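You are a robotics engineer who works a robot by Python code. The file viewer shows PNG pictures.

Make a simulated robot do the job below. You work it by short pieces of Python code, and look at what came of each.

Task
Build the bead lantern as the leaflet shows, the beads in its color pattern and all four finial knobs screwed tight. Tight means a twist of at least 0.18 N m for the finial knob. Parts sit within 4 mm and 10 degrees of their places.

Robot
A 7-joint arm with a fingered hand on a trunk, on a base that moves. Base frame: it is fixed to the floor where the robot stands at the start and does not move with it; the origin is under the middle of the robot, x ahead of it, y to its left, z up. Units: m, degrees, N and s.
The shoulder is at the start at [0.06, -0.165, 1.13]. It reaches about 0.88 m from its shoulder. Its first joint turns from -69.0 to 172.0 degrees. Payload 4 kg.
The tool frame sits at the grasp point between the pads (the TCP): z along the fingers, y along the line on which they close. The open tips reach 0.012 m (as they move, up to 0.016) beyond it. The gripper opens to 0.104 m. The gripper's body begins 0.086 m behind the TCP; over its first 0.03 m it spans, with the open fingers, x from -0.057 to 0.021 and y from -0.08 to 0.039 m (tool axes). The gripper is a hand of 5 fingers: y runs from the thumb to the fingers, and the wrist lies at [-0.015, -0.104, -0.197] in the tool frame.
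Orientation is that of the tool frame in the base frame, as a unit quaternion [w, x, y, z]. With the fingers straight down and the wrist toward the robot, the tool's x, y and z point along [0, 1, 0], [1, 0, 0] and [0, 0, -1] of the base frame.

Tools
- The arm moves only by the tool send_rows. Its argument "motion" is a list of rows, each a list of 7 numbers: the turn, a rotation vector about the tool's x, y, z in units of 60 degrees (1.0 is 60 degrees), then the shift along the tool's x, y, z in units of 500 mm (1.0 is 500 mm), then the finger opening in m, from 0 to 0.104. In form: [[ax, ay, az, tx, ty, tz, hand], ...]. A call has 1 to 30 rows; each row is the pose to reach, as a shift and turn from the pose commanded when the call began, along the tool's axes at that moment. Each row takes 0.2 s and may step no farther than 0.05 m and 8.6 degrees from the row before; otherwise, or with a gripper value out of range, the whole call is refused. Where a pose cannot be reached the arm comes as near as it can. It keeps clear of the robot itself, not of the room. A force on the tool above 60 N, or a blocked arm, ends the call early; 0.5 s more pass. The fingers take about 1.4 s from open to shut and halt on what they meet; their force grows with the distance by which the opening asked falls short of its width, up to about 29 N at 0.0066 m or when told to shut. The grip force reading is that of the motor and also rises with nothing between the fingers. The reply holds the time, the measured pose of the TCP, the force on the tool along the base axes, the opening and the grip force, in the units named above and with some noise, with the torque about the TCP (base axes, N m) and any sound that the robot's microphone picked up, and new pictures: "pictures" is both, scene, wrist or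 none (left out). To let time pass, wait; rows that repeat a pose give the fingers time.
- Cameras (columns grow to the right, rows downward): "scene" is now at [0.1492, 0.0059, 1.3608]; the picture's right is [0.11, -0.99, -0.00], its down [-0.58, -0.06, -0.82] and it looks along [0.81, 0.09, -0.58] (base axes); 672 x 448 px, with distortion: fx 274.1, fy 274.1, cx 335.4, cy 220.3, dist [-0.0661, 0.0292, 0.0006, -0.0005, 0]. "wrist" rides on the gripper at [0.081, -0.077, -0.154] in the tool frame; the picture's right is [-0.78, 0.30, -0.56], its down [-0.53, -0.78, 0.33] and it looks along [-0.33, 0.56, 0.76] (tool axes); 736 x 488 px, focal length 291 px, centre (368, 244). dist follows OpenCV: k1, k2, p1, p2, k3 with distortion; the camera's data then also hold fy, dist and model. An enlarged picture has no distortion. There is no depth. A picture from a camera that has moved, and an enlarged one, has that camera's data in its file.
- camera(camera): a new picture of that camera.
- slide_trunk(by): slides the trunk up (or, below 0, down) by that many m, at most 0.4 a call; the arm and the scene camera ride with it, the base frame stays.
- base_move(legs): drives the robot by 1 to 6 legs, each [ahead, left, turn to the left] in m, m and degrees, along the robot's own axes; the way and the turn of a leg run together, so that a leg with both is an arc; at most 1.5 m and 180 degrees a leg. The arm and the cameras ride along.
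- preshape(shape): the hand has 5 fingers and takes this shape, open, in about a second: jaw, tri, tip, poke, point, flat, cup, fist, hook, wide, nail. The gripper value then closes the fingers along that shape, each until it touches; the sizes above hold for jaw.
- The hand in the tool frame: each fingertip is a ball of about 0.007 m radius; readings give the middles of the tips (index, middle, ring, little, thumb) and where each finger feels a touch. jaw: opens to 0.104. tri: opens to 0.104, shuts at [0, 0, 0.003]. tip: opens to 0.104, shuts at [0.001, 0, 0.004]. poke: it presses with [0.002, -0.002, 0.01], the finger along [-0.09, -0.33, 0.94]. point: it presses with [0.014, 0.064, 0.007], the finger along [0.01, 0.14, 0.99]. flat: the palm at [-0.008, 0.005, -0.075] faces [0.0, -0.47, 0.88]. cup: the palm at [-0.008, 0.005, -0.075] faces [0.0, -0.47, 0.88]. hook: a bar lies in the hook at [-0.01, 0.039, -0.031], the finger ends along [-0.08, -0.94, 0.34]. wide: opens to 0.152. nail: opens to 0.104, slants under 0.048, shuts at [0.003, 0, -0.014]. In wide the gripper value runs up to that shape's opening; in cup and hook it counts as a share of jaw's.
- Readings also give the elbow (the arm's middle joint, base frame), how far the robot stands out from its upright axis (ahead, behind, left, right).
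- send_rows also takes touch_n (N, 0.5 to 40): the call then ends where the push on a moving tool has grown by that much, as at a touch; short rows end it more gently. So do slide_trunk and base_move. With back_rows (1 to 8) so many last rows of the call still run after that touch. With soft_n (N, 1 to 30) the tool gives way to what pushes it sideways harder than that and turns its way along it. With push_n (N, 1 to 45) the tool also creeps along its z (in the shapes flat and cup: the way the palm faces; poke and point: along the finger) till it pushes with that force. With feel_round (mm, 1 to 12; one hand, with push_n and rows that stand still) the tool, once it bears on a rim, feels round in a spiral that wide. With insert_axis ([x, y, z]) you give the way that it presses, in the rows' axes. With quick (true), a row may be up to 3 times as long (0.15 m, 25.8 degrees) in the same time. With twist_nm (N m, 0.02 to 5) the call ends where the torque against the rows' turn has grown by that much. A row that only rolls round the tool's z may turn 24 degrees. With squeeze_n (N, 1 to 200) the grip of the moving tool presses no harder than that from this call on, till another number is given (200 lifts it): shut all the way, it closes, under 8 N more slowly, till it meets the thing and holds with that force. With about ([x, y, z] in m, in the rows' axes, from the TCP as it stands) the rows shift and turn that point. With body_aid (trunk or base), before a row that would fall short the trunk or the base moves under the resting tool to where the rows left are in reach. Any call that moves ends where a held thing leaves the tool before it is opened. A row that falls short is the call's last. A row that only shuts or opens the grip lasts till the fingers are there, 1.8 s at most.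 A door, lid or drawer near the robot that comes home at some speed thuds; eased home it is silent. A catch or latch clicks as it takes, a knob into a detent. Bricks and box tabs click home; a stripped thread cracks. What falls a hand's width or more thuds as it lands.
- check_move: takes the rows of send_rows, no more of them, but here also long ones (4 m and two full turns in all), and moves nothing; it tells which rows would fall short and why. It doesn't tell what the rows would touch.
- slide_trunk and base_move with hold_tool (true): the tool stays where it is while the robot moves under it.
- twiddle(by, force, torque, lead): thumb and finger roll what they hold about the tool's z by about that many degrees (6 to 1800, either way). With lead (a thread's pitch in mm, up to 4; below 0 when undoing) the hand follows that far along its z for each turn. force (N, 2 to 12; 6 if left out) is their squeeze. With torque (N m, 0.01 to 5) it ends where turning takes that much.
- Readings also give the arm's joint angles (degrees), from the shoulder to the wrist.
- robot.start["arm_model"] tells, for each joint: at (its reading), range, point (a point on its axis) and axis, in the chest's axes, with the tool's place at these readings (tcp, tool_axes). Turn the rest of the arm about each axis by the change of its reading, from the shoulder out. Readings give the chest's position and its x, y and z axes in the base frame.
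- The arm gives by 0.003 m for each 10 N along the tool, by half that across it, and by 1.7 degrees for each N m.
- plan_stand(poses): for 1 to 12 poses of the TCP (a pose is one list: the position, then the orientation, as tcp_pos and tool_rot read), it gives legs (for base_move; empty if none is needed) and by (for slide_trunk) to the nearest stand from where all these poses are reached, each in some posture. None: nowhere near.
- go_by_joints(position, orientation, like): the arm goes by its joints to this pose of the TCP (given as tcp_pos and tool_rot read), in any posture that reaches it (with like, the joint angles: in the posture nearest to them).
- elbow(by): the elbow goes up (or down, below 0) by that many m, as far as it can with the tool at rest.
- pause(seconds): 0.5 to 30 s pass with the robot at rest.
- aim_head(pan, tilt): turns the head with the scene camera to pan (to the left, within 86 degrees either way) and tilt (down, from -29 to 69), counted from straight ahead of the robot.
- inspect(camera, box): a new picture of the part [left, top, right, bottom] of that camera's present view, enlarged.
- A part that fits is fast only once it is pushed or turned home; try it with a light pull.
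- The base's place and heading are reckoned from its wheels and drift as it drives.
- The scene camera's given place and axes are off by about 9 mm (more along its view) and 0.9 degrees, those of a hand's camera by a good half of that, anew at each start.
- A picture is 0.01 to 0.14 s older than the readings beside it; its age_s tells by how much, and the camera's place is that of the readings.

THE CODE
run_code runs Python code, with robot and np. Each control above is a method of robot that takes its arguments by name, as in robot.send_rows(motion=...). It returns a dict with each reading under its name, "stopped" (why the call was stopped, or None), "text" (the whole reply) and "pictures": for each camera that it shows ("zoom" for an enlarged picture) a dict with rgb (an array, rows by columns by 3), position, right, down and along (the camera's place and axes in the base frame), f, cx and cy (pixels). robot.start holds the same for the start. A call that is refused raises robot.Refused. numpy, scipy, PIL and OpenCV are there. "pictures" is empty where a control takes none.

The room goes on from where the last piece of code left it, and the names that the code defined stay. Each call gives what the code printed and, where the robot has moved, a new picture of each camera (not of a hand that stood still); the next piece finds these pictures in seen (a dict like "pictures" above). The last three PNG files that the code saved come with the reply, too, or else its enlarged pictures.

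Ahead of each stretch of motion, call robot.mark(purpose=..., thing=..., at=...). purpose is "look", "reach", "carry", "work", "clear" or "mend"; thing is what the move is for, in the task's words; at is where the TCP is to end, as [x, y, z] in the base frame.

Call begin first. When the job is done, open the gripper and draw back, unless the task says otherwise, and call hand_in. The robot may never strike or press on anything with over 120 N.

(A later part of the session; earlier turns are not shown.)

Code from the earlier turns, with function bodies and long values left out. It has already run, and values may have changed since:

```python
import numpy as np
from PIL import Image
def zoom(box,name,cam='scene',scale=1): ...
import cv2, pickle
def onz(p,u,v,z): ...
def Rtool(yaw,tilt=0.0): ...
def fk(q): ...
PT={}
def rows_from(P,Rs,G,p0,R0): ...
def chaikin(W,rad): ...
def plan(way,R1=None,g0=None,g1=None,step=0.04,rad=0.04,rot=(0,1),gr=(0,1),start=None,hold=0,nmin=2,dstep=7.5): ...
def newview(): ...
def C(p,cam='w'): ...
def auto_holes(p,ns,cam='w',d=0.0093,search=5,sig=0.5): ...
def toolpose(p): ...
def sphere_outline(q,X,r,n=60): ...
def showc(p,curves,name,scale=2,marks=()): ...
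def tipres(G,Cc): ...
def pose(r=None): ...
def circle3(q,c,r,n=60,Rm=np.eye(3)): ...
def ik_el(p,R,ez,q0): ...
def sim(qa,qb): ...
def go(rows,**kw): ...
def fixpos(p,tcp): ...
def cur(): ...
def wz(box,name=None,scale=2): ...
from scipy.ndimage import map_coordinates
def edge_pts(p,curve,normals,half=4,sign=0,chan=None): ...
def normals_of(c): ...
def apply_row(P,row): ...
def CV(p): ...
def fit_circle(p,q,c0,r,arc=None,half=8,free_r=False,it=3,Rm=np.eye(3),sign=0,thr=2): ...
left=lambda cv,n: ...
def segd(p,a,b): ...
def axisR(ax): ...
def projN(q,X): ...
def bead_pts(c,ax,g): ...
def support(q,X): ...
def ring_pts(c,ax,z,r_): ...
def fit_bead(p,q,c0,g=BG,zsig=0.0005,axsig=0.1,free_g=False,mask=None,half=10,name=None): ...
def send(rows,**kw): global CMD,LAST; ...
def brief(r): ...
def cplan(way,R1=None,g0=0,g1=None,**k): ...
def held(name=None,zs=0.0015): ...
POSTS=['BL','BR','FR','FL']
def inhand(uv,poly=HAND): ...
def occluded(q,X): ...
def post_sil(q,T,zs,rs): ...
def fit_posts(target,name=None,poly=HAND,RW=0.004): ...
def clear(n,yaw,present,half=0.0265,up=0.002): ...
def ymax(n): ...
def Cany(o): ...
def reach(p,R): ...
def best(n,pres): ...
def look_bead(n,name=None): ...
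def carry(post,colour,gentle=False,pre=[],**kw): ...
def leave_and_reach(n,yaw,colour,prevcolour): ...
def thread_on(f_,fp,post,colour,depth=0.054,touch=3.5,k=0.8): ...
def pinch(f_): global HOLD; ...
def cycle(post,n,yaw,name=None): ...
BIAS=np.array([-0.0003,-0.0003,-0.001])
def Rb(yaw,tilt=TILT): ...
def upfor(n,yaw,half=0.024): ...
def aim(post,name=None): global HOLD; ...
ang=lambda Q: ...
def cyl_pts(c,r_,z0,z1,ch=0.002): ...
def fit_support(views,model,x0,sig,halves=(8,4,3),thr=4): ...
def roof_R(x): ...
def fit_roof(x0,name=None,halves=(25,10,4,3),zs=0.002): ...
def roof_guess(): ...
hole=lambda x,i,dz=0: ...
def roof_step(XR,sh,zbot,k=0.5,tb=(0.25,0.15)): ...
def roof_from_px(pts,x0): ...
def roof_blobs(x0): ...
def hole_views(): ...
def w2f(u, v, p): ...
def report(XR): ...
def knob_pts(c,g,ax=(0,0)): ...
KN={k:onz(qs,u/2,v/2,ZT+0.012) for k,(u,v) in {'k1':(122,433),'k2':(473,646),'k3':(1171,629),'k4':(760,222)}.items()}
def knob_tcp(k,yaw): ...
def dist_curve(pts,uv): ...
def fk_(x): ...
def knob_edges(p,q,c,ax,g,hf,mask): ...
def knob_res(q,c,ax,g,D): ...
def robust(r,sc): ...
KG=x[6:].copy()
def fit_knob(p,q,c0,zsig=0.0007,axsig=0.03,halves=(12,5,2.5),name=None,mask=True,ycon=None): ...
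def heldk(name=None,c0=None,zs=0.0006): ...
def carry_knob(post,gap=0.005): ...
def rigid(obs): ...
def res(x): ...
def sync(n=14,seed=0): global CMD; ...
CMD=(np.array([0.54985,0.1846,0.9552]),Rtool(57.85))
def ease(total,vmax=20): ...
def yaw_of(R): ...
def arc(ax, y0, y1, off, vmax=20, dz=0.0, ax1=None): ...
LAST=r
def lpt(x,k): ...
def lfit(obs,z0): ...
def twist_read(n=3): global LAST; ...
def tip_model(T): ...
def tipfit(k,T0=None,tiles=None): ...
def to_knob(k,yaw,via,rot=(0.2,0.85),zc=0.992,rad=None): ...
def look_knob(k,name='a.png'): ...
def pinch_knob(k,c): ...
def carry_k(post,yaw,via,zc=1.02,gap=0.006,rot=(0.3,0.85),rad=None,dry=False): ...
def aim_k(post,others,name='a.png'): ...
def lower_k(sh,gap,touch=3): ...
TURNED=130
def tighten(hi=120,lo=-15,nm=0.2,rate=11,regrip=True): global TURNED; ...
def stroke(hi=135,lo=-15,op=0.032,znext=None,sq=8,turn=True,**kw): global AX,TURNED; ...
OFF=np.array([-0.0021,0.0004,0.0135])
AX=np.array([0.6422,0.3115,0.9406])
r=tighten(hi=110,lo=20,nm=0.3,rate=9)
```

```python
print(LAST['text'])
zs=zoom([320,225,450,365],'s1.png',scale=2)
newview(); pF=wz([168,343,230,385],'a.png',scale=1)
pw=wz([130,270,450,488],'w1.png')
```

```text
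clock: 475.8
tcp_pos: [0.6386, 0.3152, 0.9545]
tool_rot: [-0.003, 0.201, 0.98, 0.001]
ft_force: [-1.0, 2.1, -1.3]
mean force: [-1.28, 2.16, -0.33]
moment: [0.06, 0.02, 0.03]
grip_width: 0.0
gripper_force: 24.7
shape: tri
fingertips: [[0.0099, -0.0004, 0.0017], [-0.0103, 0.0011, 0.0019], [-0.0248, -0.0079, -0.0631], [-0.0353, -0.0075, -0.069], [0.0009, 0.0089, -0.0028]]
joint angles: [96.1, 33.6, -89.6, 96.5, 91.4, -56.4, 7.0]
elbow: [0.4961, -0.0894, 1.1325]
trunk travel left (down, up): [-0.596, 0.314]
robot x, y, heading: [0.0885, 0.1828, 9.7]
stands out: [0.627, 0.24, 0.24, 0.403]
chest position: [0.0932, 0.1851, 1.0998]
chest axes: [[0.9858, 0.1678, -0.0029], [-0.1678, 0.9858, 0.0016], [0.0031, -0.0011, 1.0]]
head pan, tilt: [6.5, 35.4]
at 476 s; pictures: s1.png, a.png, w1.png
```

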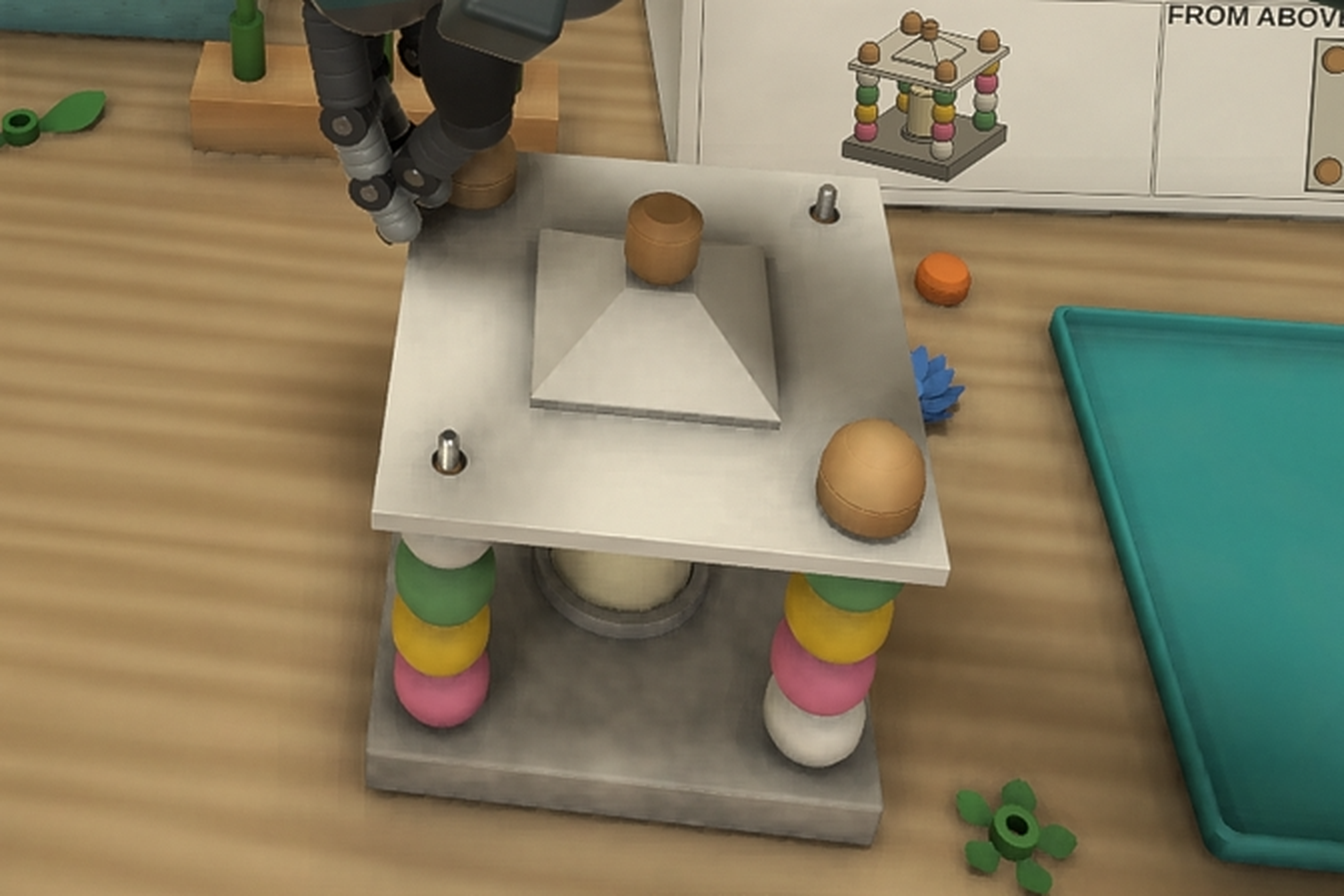

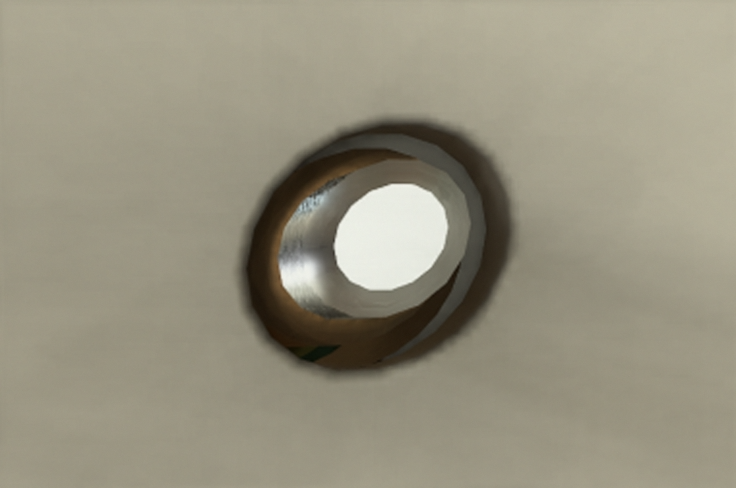

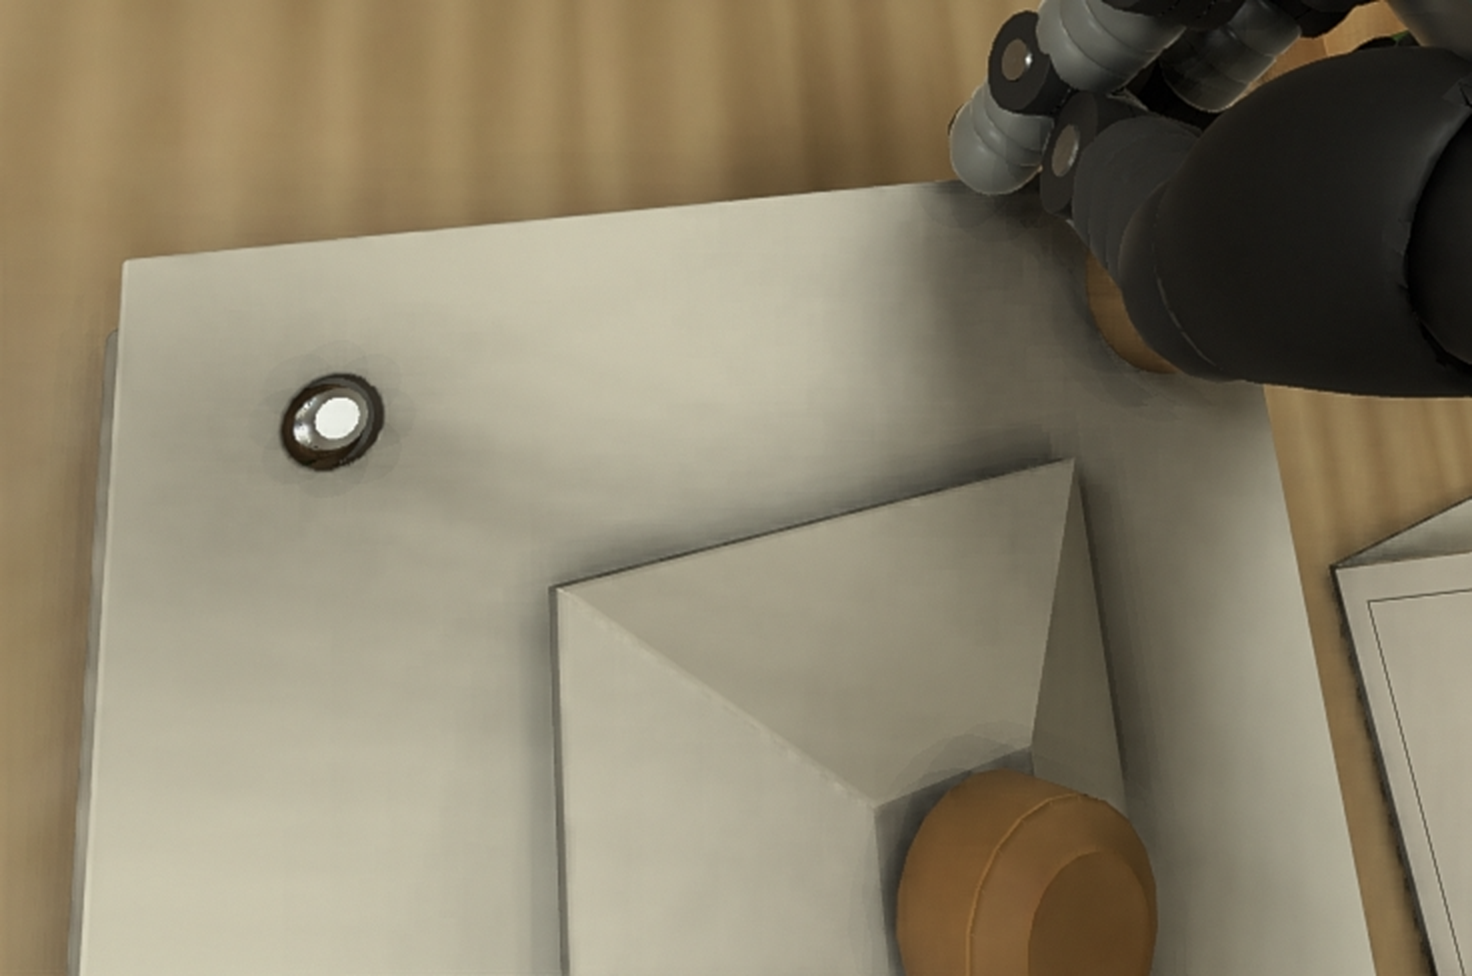

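```python
a=onz(C(pF),390.5,237,0.9498); qs=C(zs,'s')
sFL=onz(qs,449/2,436/2,0.9498); sBR=onz(qs,828/2,189/2,0.9498); print(a,sFL,sBR,np.linalg.norm(sFL-sBR))
qw=C(pw); c1=onz(qw,126/2,261/2,0.9383); c2=onz(qw,950/2,181/2,0.9383); print('roof left edge dir',np.degrees(np.arctan2(*(c2-c1)[[1,0]])))
NP=rigid({'FL':a,'BR':a+sBR-sFL}); print(NP)
t,R=cur(); print('BL knob in tool',(R.T@(NP['BL']-t)*1e3).round(1))
```

```text
[0.54979951 0.28319609 0.9498    ] [0.55060944 0.28235304 0.9498    ] [0.68284347 0.18604063 0.9498    ] 0.16359069582215335
roof left edge dir 8.867706736376979
lantern turned -1.44 centre shift mm [  9.9 -13.9]
{'BL': array([0.66410562, 0.30126901, 0.9498    ]), 'BR': array([0.68211742, 0.18682258, 0.9498    ]), 'FR': array([0.56765612, 0.16883532, 0.9498    ]), 'FL': array([0.54971562, 0.28325718, 0.9498    ])}
BL knob in tool [-29.2  -2.2   4.4]
at 476 s; pictures: none, as the robot has not moved
```

```python
for k in POSTS: PT['t'+k]=NP[k].copy()
OFF=np.array([0.0010,0.0003,0.0135]); p0,R0=CMD
Rp=Rtool(110); tg=np.r_[PT['tBL'][:2],0.940+0.036]-Rp@OFF-BIAS
robot.mark(purpose='mend',thing='finial knob',at=[float(v) for v in tg])
w1=p0+R0@[0.003,0,0]+[0,0,0.006]; w2=np.r_[w1[:2],0.988]
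rows=cplan([w1,w2,tg],Rp,0.0,0.04,rad=[0.002,0.008],rot=(0.4,1),gr=(0.38,0.8),step=0.014,hold=1)
for w in rows:
    a=apply_row(CMD,w); print(a[0].round(3),round(yaw_of(a[1])),round(w[6],3),end=' ; ')
r=go(rows,squeeze_n=8)
KN['BL']=np.r_[PT['tBL'][:2],0.940]; fb=look_knob('BL')
tl=[]; T=tipfit('FL',tiles=tl)
```

```text
[0.637 0.314 0.956] 67 0.0 ; [0.636 0.315 0.961] 67 0.0 ; [0.635 0.315 0.967] 67 0.0 ; [0.635 0.315 0.973] 67 0.0 ; [0.635 0.315 0.979] 67 0.002 ; [0.637 0.315 0.985] 74 0.011 ; [0.642 0.312 0.988] 81 0.021 ; [0.647 0.31  0.989] 88 0.03 ; [0.653 0.307 0.989] 95 0.039 ; [0.659 0.305 0.99 ] 102 0.04 ; [0.663 0.303 0.99 ] 107 0.04 ; [0.665 0.302 0.99 ] 110 0.04 ; [0.665 0.302 0.99 ] 110 0.04 ; t 479.0 pos [0.664  0.3005 0.9908] yaw 110.0 F [0.6, -0.3, 0.4] M [0.06, -0.03, 0.03] w 0.0391 gf 0.1 stop None
   meas-cmd [-1.5 -1.2  0.3] [-0.02  0.1   0.03]
   q [92.4, 23.7, -77.4, 68.1, 117.1, -82.0, -54.6] elbow [0.5125, -0.0314, 1.1187]
   knob [0.6637 0.3    0.9404] vs map [-0.4 -1.2  0.4] (57, 24)
   tip FL [0.5491 0.2818 0.9498] vs map mm [-0.6 -1.5] n 37
at 479 s; pictures: scene, wrist, a.png
```

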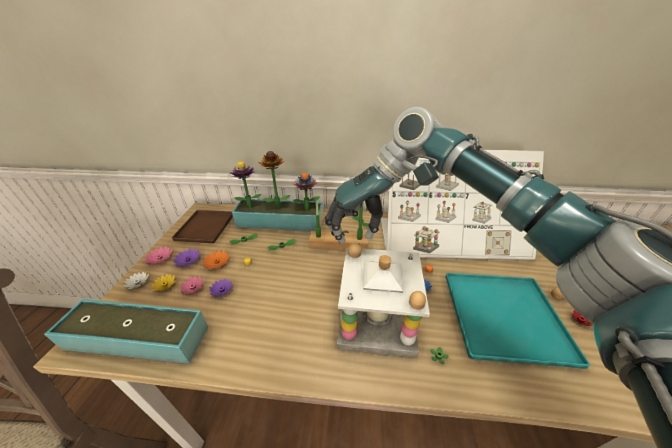

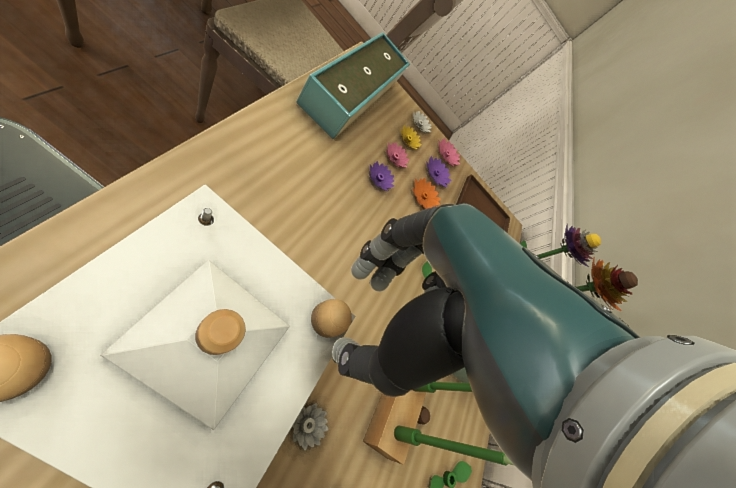

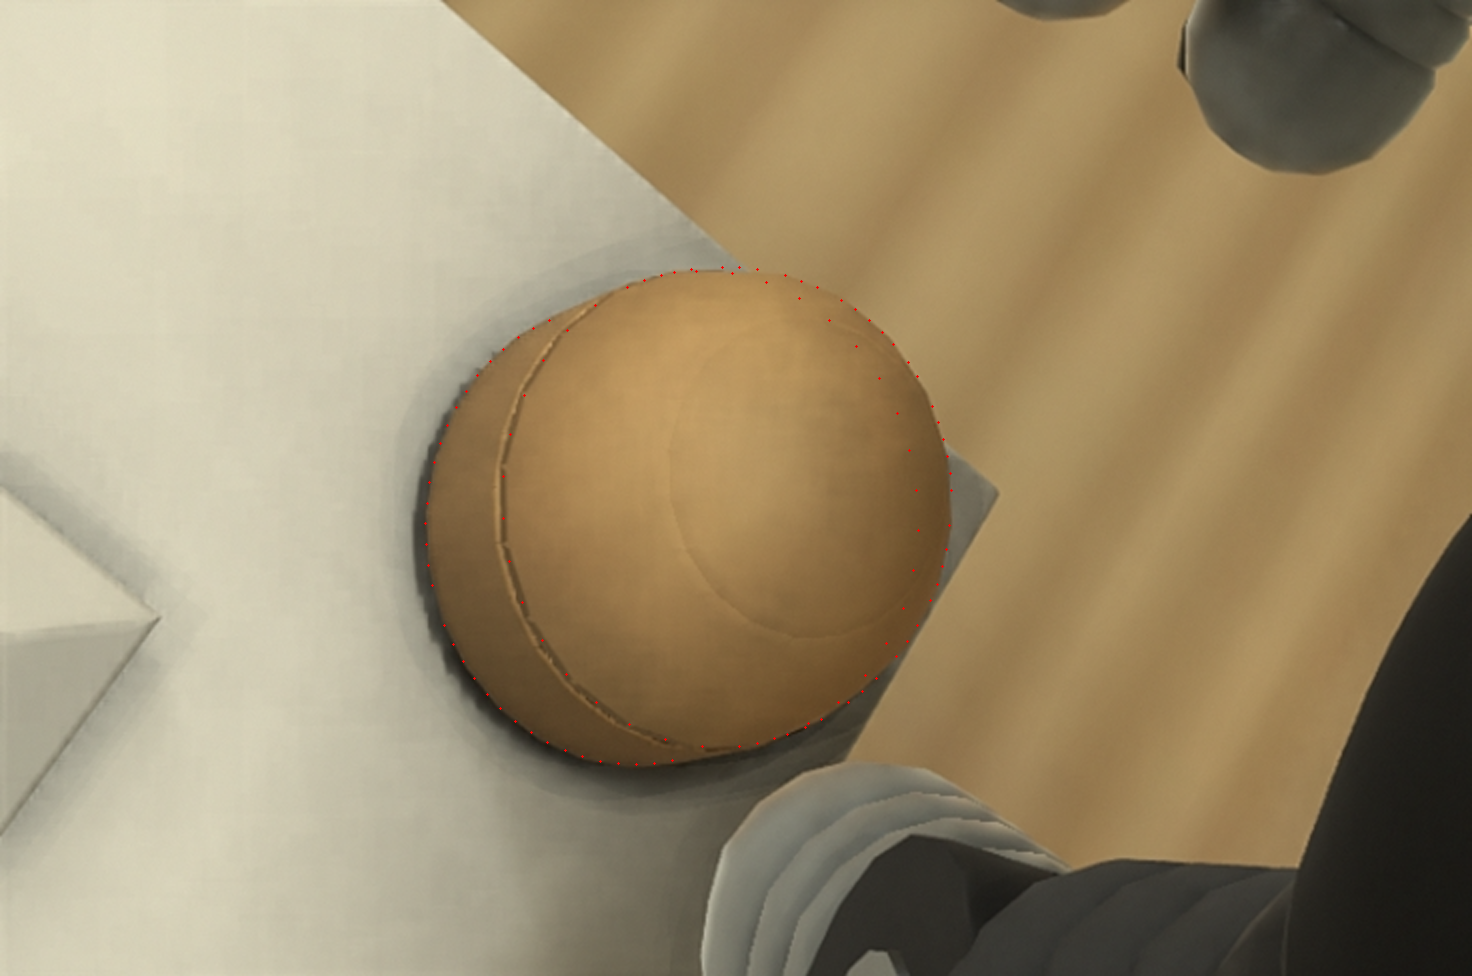

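```python
p0,R0=CMD; t,_=cur()
OFF=np.array([0.0008,0.0002,0.0128])
d=fb['c']-R0@OFF-t; print(d)
tg=p0+d+np.r_[0.35*(t-p0-BIAS)[:2],0.0003]
robot.mark(purpose='reach',thing='finial knob',at=[float(v) for v in tg])
P=[p0+(tg-p0)*u for u in (0.2,0.5,0.78,0.94,1.0,1.0)]
r=go(rows_from(P,[R0]*6,[0.038,0.036,0.034,0.033,0.033,0.0],p0,R0),squeeze_n=20); print(r['fingertips'])
KHOLD=OFF.copy(); f_=heldk('hk.png',zs=0.001)
def grain(name,box=[325,280,395,335]):
    p=wz(box); g=p['rgb'].astype(np.float32).mean(2); h=cv2.GaussianBlur(g,(0,0),1.5)/(cv2.GaussianBlur(g,(0,0),14)+1)
    im=np.clip(128+(h-1)*2500,0,255).astype(np.uint8); Image.fromarray(im).resize((1104,732)).save(name); return p
g0=grain('g0.png')
```

```text
[ 0.00050715 -0.00034242 -0.03756831]
t 482.6 pos [0.667  0.3    0.9529] yaw 110.0 F [0.5, -2.4, 0.4] M [0.01, -0.01, -0.01] w 0.0212 gf 19.5 stop None
   > touch: [[0.0081, 0.013, 0.0033], [-0.0055, 0.0122, 0.003], -, -, [0.0001, -0.0131, 0.0014]]
   meas-cmd [ 1.4 -1.  -0.4] [-0.1   0.02  0.01]
   q [87.6, 24.5, -77.6, 69.7, 114.2, -78.8, -56.2] elbow [0.5089, -0.0332, 1.0989]
[[0.0087, 0.0173, 0.0032], [-0.0094, 0.0163, 0.003], [-0.0247, -0.0052, -0.0649], [-0.037, -0.0061, -0.07], [-0.0005, -0.0183, 0.0029]]
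   knob [0.6646 0.2977 0.9418] in hand [ 3.1 -1.3 11. ] tilt [1.5 4.5] (31, 17)
at 483 s; pictures: scene, wrist, hk.png, g0.png
```

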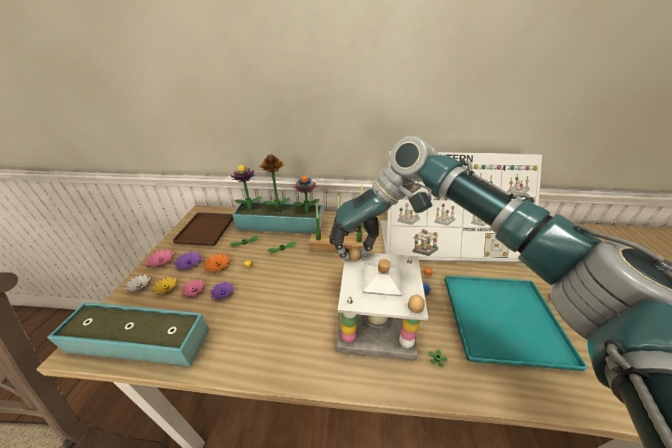

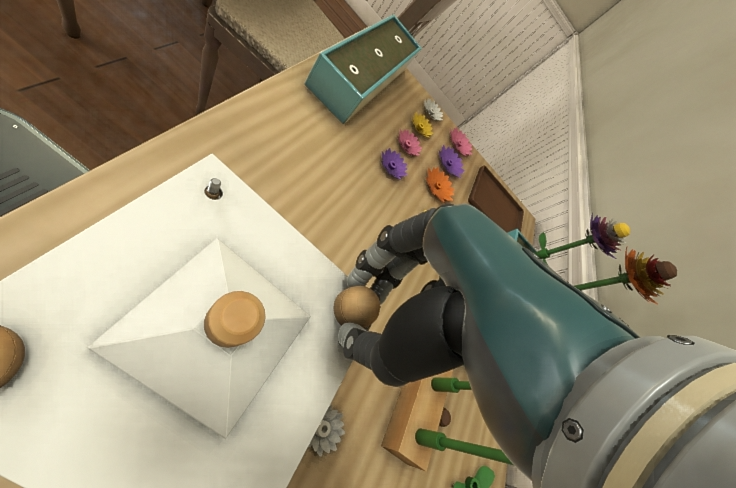

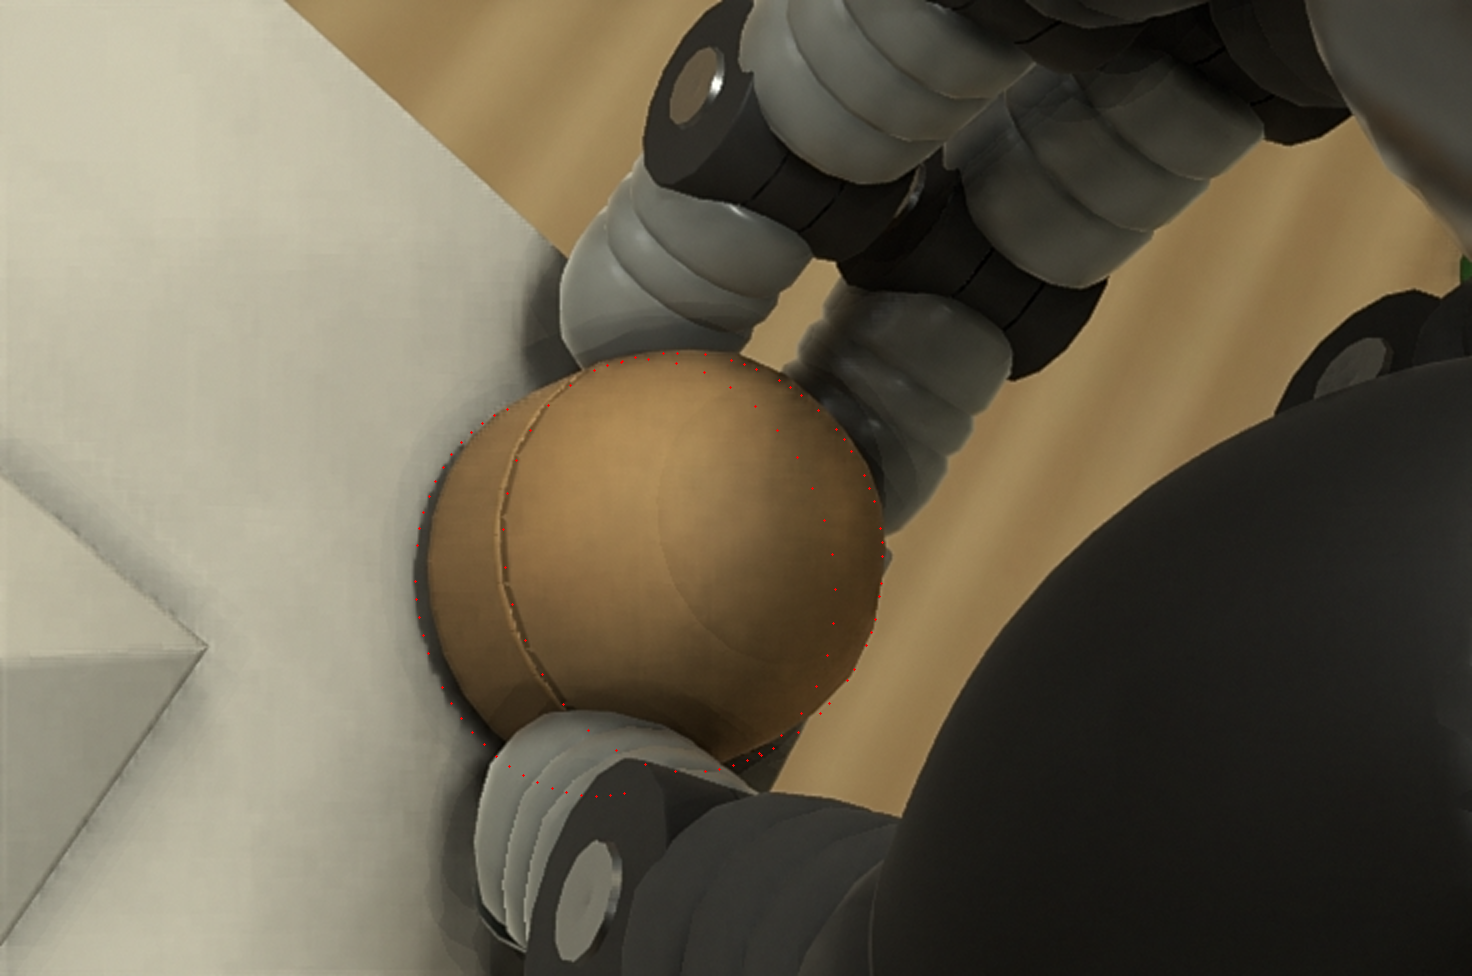

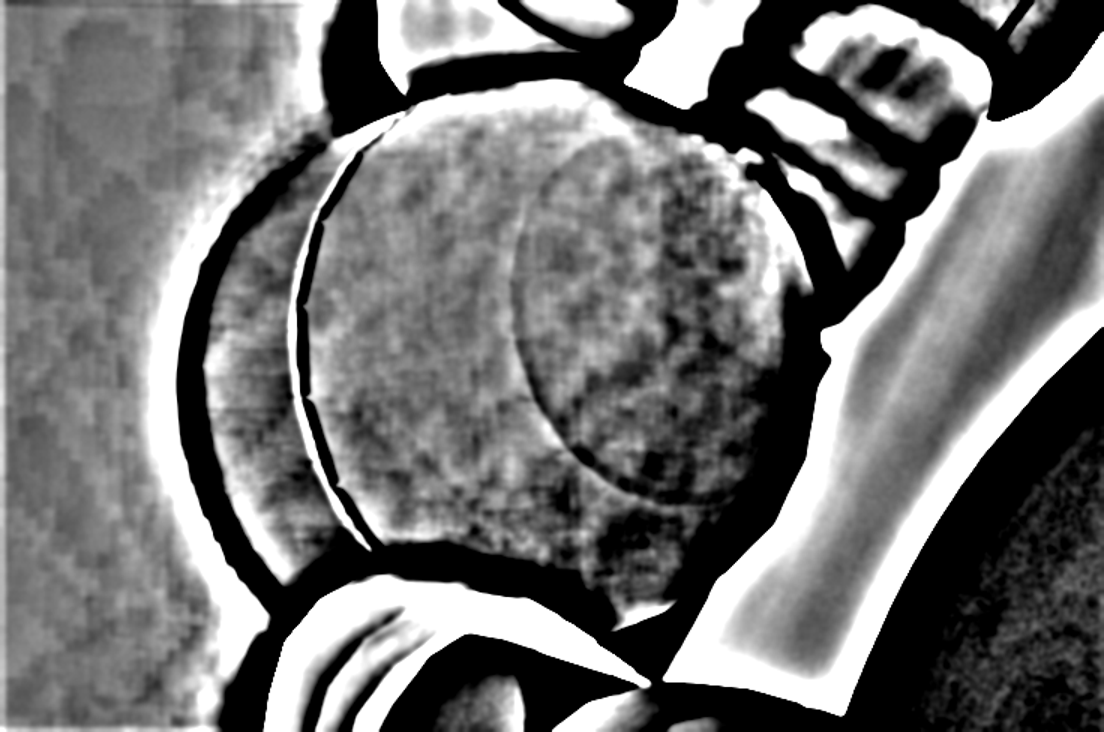

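```python
def seatk(z=None,name=None):
    newview(); p=wz([322,275,400,340]); t,R=cur(); best=None
    for dx in (-0.0015,0,0.0015):
        c0=t+R@(OFF+[dx,0,0])
        f_=fit_knob(p,C(p),c0,zsig=0.0007,axsig=0.002,halves=(10,5,2.5))
        if best is None or sum(f_['n'])>sum(best['n']): best=f_
    f_=best; f_['tool']=R.T@(f_['c']-t); f_['p']=p; f_['R']=R
    if name: q=C(p); showc(p,[support(q,knob_pts(f_['c'],KG,f_['ax']))[0],projN(q,ring_pts(f_['c'],f_['ax'],KG[2],KG[0]))[::2]],name,scale=1.5)
    print('   knob',f_['c'].round(4),'in hand',(f_['tool']*1e3).round(1),f_['n']); return f_
s0=seatk(name='hk.png')
```

```text
   knob [0.6652 0.3002 0.9404] in hand [ 1.6  0.8 12.5] (37, 15)
at 483 s; pictures: hk.png
```

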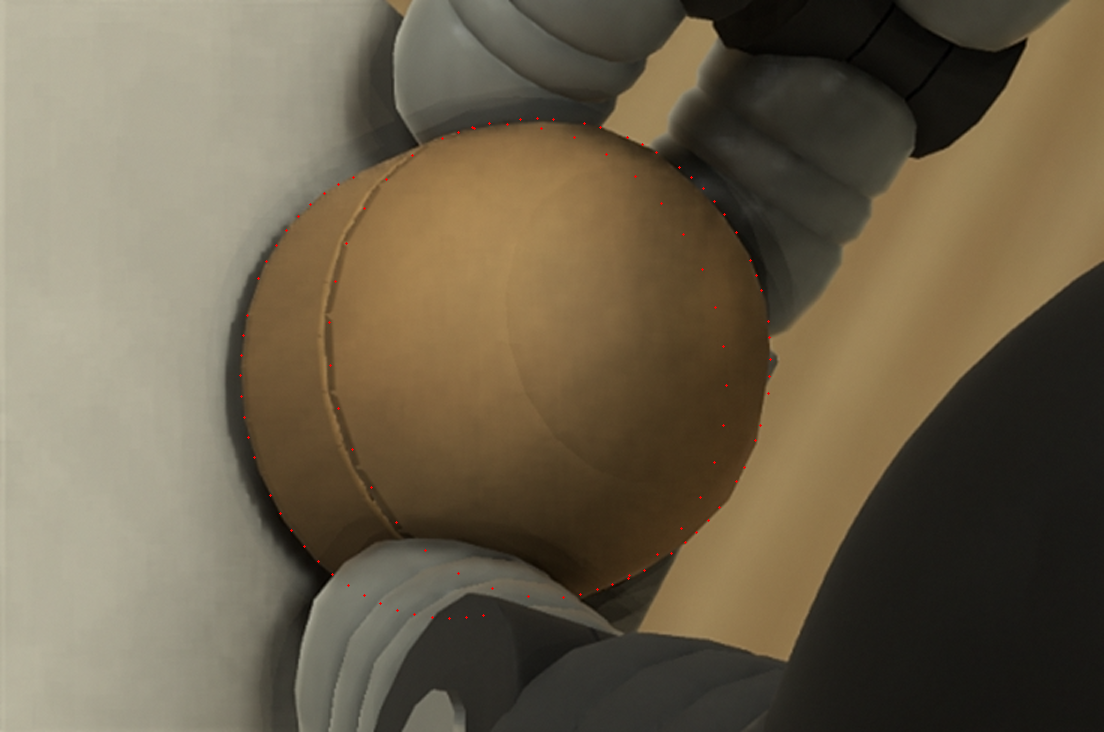

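```python
def unwrap(s):
    p=s['p']; q=C(p); g=p['rgb'].astype(np.float32).mean(2); g=np.log(cv2.GaussianBlur(g,(0,0),1.2)+5)
    R_,H_,h1,F_=KG; am=np.arccos(F_/R_); th=np.linspace(0.08,1,40)*am; A=np.radians(np.arange(-180,180,1.0))
    prof=[(R_,z) for z in np.linspace(0.002,h1-0.0015,16)]+[(R_*np.cos(t_),h1+(H_-h1)*np.sin(t_)/np.sin(am)) for t_ in th]
    cam=q['position']-s['c']; a0=np.arctan2(cam[1],cam[0]); U=[]
    for r_,z in prof:
        uv=projN(q,s['c']+np.c_[r_*np.cos(A+a0),r_*np.sin(A+a0),np.full(360,z)])-0.5; U.append(map_coordinates(g,[uv[:,1],uv[:,0]],order=1))
    U=np.array(U); U=U-cv2.GaussianBlur(U,(0,0),sigmaX=9,sigmaY=0.01); return U
def slip(a,b):
    Ua,Ub=unwrap(a),unwrap(b); rows=np.r_[2:14,19:50]; out=[]
    for sft in range(-45,46):
        cols=np.arange(130,225); cols=cols[(cols+sft>=130)&(cols+sft<225)]
        x=Ua[rows][:,cols].ravel(); y=Ub[rows][:,cols+sft].ravel(); out.append(np.corrcoef(np.clip(x,-.02,.02),np.clip(y,-.02,.02))[0,1])
    out=np.array(out); i=out.argmax(); print('   grain moved in the hand by',i-45,'deg, corr',out[i].round(2),'next',np.delete(out,np.arange(max(i-8,0),min(i+9,91))).max().round(2)); return out
def turn_by(deg,rate=6,nm=0.3,**kw):
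    global TURNED
    y0=yaw_of(CMD[1]); ys=y0-ease(deg,rate); Rs=[Rtool(v) for v in ys]; P=[AX-R@OFF for R in Rs]
    robot.mark(purpose='work',thing='finial knob',at=[float(v) for v in P[-1]])
    r=go(rows_from(P,Rs,[0.0]*len(P),*CMD),twist_nm=nm,**kw)
    if r['stopped']: sync()
    TURNED+=y0-yaw_of(CMD[1]); print('   Ftool',(CMD[1].T@np.array(r['ft_force'])).round(1),r['fingertips'][0],r['fingertips'][1],r['fingertips'][4]); return r
AX=np.array([0.6646,0.3007,CMD[0][2]-0.0128]); OFF=CMD[1].T@(AX-CMD[0]); print(OFF)
r=turn_by(30); twist_read(2); s1=seatk(name='hk.png'); o=slip(s0,s1)
```

```text
[9.88624382e-04 5.88647879e-05 1.28000000e-02]
t 484.8 pos [0.6657 0.3001 0.9526] yaw 80.3 F [2.1, -1.5, 0.3] M [-0.02, 0.02, 0.22] w 0.0187 gf 19.9 stop None
   > touch: [[0.0068, 0.0134, 0.0029], [-0.0059, 0.0106, 0.0042], -, -, [-0.0029, -0.0131, 0.0021]]
   meas-cmd [ 0.1 -0.3 -0.6] [0.03 0.05 0.35]
   q [88.2, 32.1, -81.6, 86.0, 99.4, -62.1, -19.3] elbow [0.4996, -0.078, 1.1137]
   Ftool [-2.3 -1.1 -0.3] [0.0087, 0.0157, 0.0033] [-0.0098, 0.0152, 0.0029] [-0.0054, -0.0171, 0.0012]
   twist [0.22, 0.22, 0.24] mean 0.227 F [4.51, -1.56, -0.14] gf 19.8
   knob [0.6641 0.3006 0.9403] in hand [ 3.4  1.  12.9] (37, 17)
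   grain moved in the hand by 5 deg, corr 0.43 next 0.24
at 486 s; pictures: scene, wrist, hk.png
```

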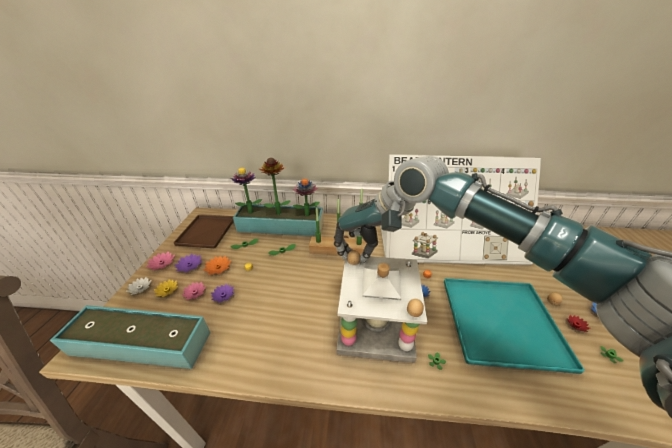

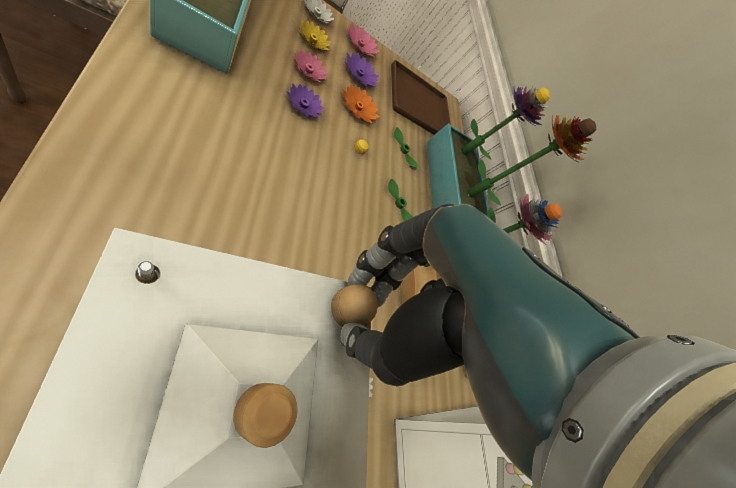

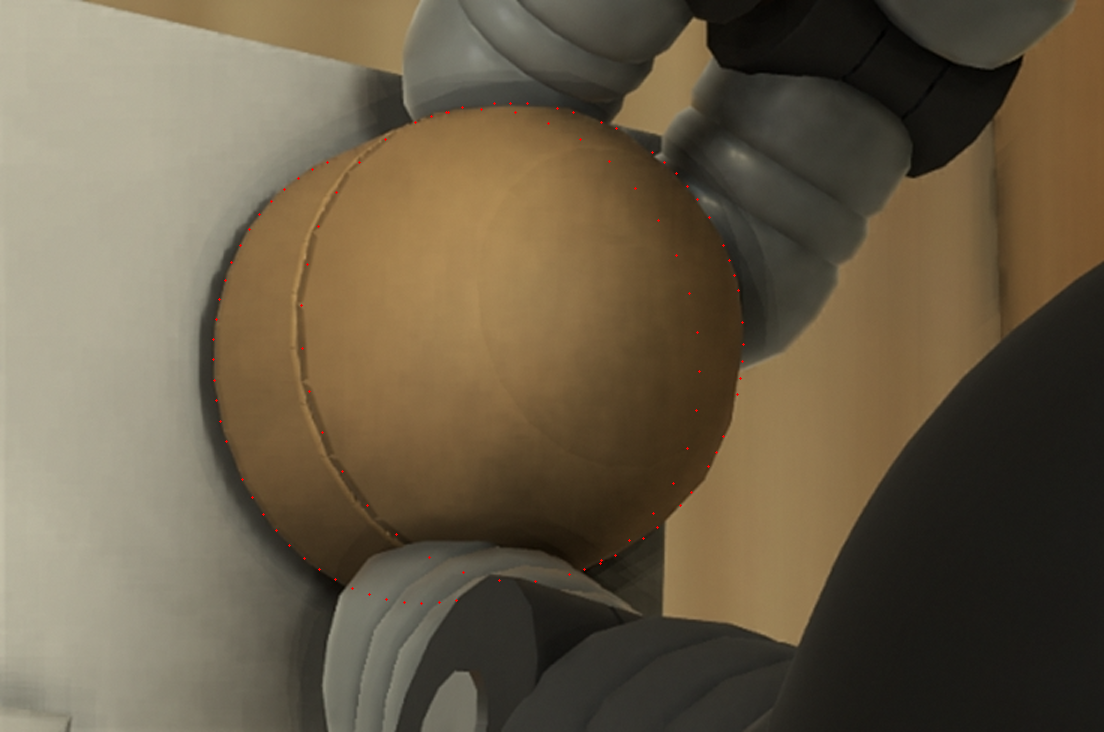

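```python
p0=CMD[0]
robot.mark(purpose='clear',thing='finial knob',at=[float(p0[0]),float(p0[1]),1.02])
r=send([[0,0,0,0,0,0,0.036]],squeeze_n=8)
s2=seatk(name='hk.png'); tl=[]; TFL=tipfit('FL',tiles=tl)
zs=zoom([440,200,672,400],'s1.png',scale=2)
```

```text
t 489.3 pos [0.6692 0.2979 0.9527] yaw 79.9 F [0.2, -1.3, -0.4] M [0.02, -0.01, 0.0] w 0.0373 gf 0.1 stop None
   > mean force: [0.49, -0.25, 0.13]
   meas-cmd [ 3.7 -2.5 -0.5] [-0.24 -0.02 -0.05]
   knob [0.6656 0.2988 0.94  ] in hand [ 3.8  0.3 12.7] (13, 2)
   tip FL [0.5502 0.282  0.9498] vs map mm [ 0.4 -1.2] n 31
at 489 s; pictures: scene, wrist, hk.png, s1.png
```

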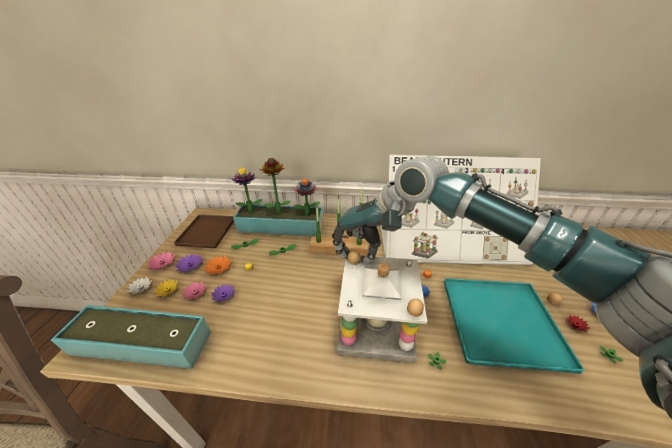

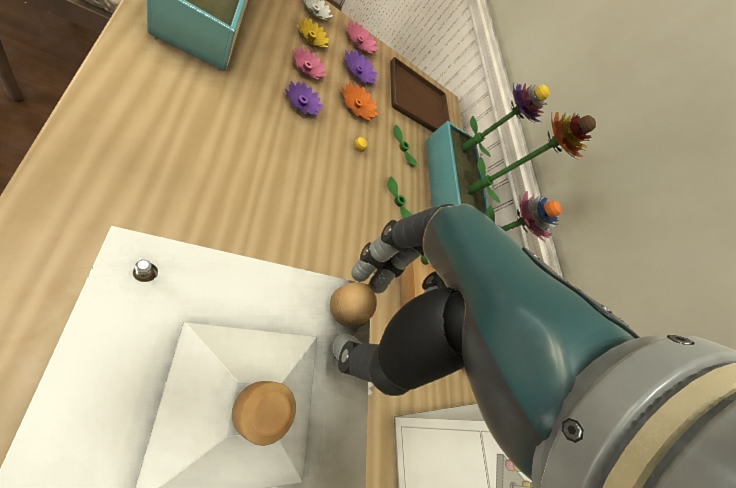

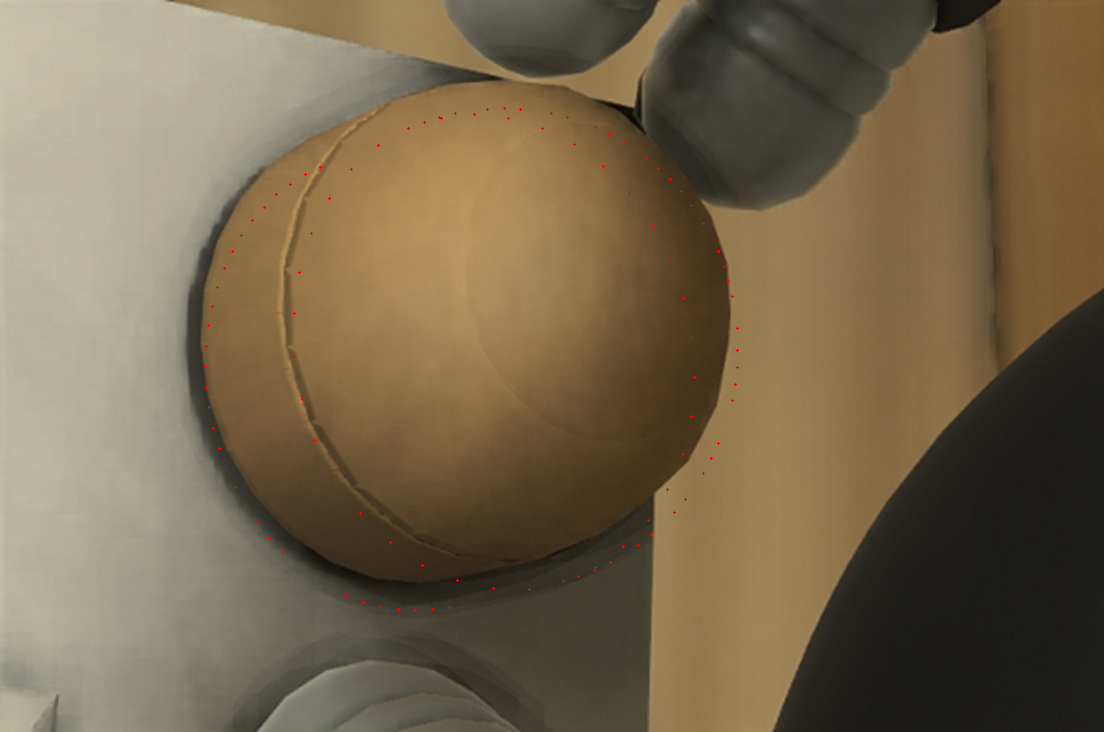

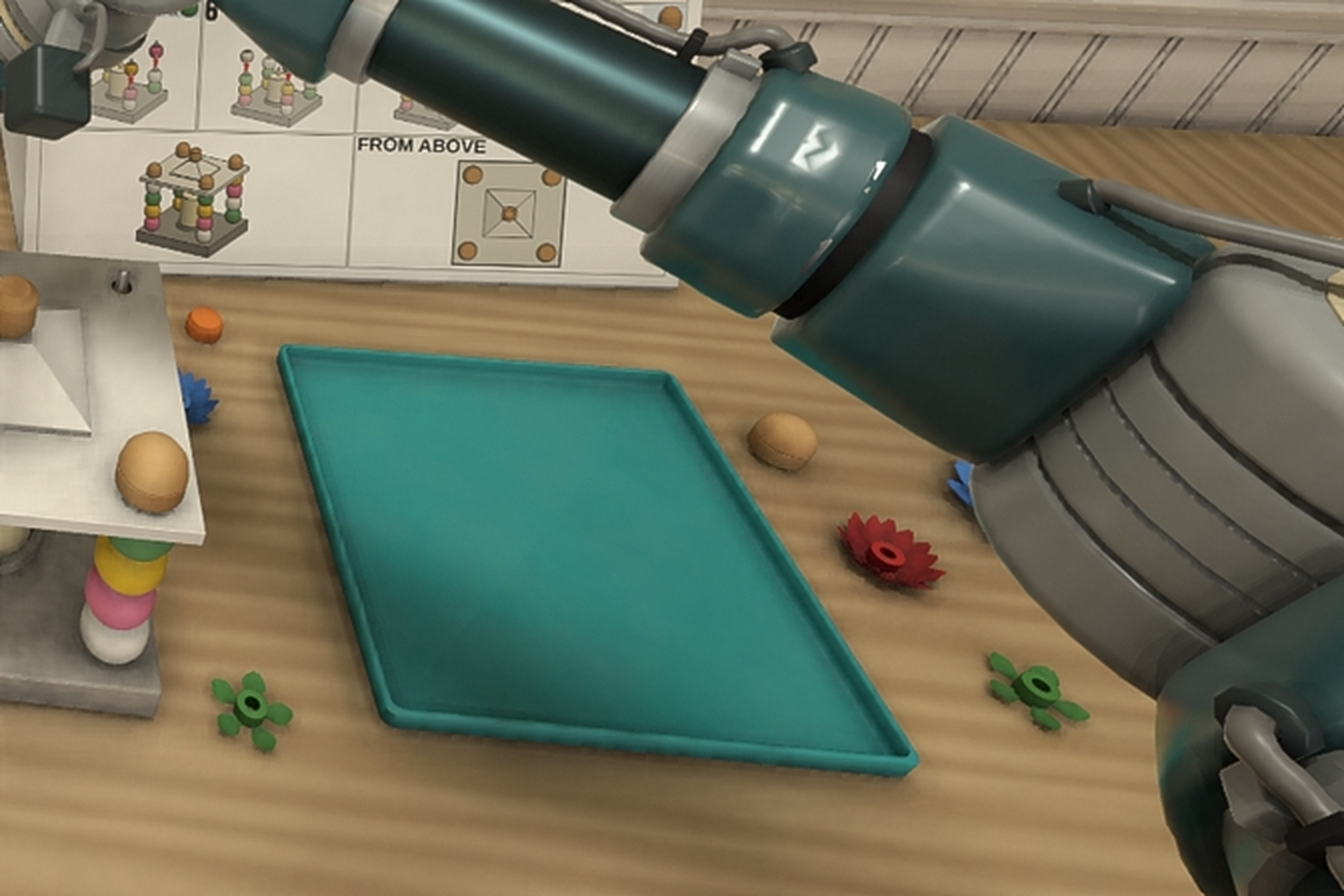

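```python
qs=C(zs,'s')
print('k4',onz(qs,783/2,440/2,0.8125).round(4),'leaflet',onz(qs,677/2,288/2,0.8003).round(3),onz(qs,165/2,275/2,0.8003).round(3),'tray right edge',onz(qs,672/2,374/2,0.814).round(3),onz(qs,918/2,758/2,0.814).round(3),'red',onz(qs,888/2,552/2,0.81).round(3))
KN['k4']=np.r_[onz(qs,783/2,440/2,0.8125)[:2],0.8010]
TRI=np.array([-0.0007,0.0002,0.0130])
def to_knob(k,yaw,via,rot=(0.2,0.85),zc=0.992,rad=None,dry=False,op0=0.036):
    R=Rtool(yaw); tg=KN[k]-R@TRI-BIAS+[0,0,0.034]; p0=CMD[0]
    way=[np.r_[p0[:2],zc]]+[np.array(v) for v in via]+[np.r_[tg[:2],0.90],tg]
    rows=cplan(way,R,op0,0.04,rad=rad or [0.015]+[0.05]*len(via)+[0.035],rot=rot,gr=(0.15,0.4),step=0.042,hold=1)
    if dry:
        for w in rows:
            a=apply_row(CMD,w); print(a[0].round(3),round(yaw_of(a[1])),end=' ; ')
        print('\n',robot.check_move(motion=rows+rows_from([tg-[0,0,0.034]],[R],[0.04],*CMD))['text'][:330]); return
    robot.mark(purpose='reach',thing='finial knob',at=[float(v) for v in tg])
    return go(rows)
via=[[0.725,0.07,1.0]]
for yw in (10,20): to_knob('k4',yw,via,zc=1.005,dry=True)
```

```text
k4 [ 0.7942 -0.183   0.8125] leaflet [ 0.926 -0.171  0.8  ] [0.85  0.148 0.8  ] tray right edge [ 0.829 -0.137  0.814] [ 0.615 -0.175  0.814] red [ 0.732 -0.21   0.81 ]
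[0.666 0.3   0.969] 80 ; [0.666 0.298 1.   ] 80 ; [0.676 0.261 1.004] 80 ; [0.686 0.223 1.003] 79 ; [0.695 0.185 1.002] 72 ; [0.705 0.147 1.002] 65 ; [0.715 0.109 1.001] 58 ; [0.725 0.071 0.996] 51 ; [0.735 0.034 0.986] 44 ; [ 0.744 -0.001  0.972] 37 ; [ 0.754 -0.036  0.958] 30 ; [ 0.764 -0.072  0.944] 23 ; [ 0.774 -0.107  0.93 ] 16 ; [ 0.783 -0.143  0.916] 10 ; [ 0.792 -0.174  0.895] 10 ; [ 0.794 -0.182  0.865] 10 ; [ 0.794 -0.182  0.849] 10 ; [ 0.794 -0.182  0.849] 10 ; 
 every row is in reach
fingertips at the last pose, as now bent (base frame): [[0.818, -0.17, 0.811], [0.821, -0.186, 0.811], [0.792, -0.208, 0.87], [0.793, -0.219, 0.877], [0.769, -0.187, 0.812]]
[0.666 0.3   0.969] 80 ; [0.666 0.298 1.   ] 80 ; [0.676 0.261 1.004] 80 ; [0.686 0.223 1.003] 79 ; [0.695 0.185 1.002] 73 ; [0.705 0.147 1.002] 67 ; [0.715 0.109 1.001] 61 ; [0.725 0.071 0.996] 55 ; [0.735 0.034 0.986] 49 ; [ 0.744 -0.001  0.972] 43 ; [ 0.754 -0.036  0.958] 37 ; [ 0.764 -0.072  0.944] 31 ; [ 0.774 -0.107  0.93 ] 25 ; [ 0.783 -0.143  0.916] 20 ; [ 0.792 -0.174  0.895] 20 ; [ 0.794 -0.182  0.865] 20 ; [ 0.794 -0.182  0.849] 20 ; [ 0.794 -0.182  0.849] 20 ; 
 every row is in reach
fingertips at the last pose, as now bent (base frame): [[0.816, -0.166, 0.811], [0.821, -0.182, 0.811], [0.797, -0.208, 0.87], [0.8, -0.219, 0.877], [0.77, -0.191, 0.812]]
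at 489 s; pictures: scene, wrist
```

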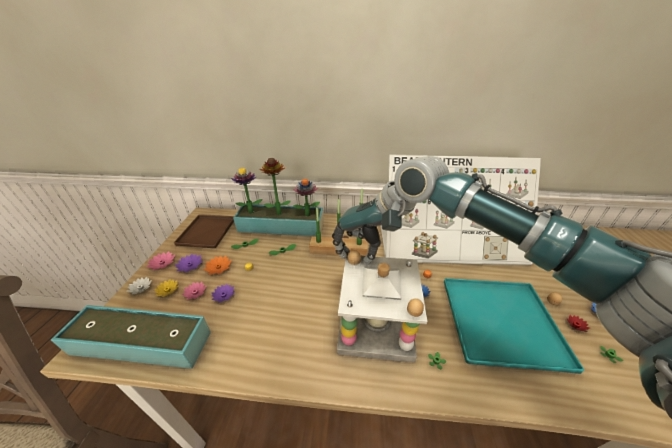

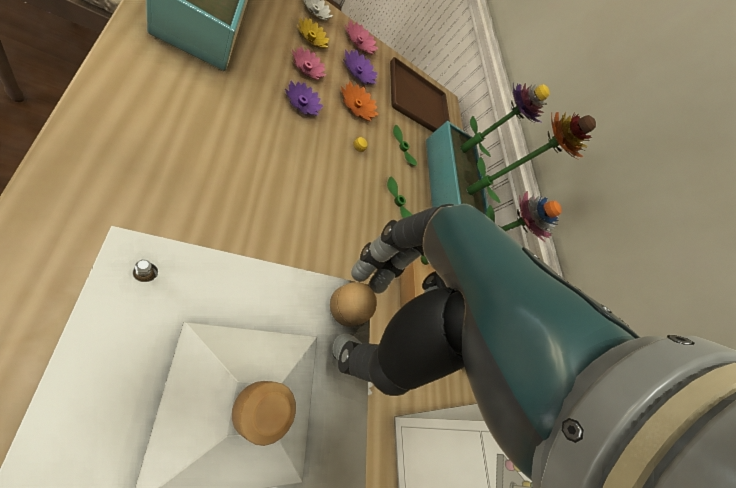

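```python
KN['k4']+=np.array([0.002,0,0])
r=to_knob('k4',10,via,zc=1.005)
fk4=look_knob('k4')
```

```text
t 493.8 pos [ 0.7961 -0.1827  0.8496] yaw 10.0 F [-0.6, 0.1, 0.1] M [0.01, -0.03, 0.0] w 0.0399 gf 0.0 stop None
   meas-cmd [-0.1 -0.7  0.6] [0.11 0.06 0.02]
   q [75.3, 66.4, -81.5, 65.5, 87.8, -45.9, -1.9] elbow [0.3756, -0.2405, 1.0875]
   knob [ 0.7971 -0.1841  0.8011] vs map [ 0.9 -1.1  0.1] (58, 23)
at 494 s; pictures: scene, wrist, a.png
```

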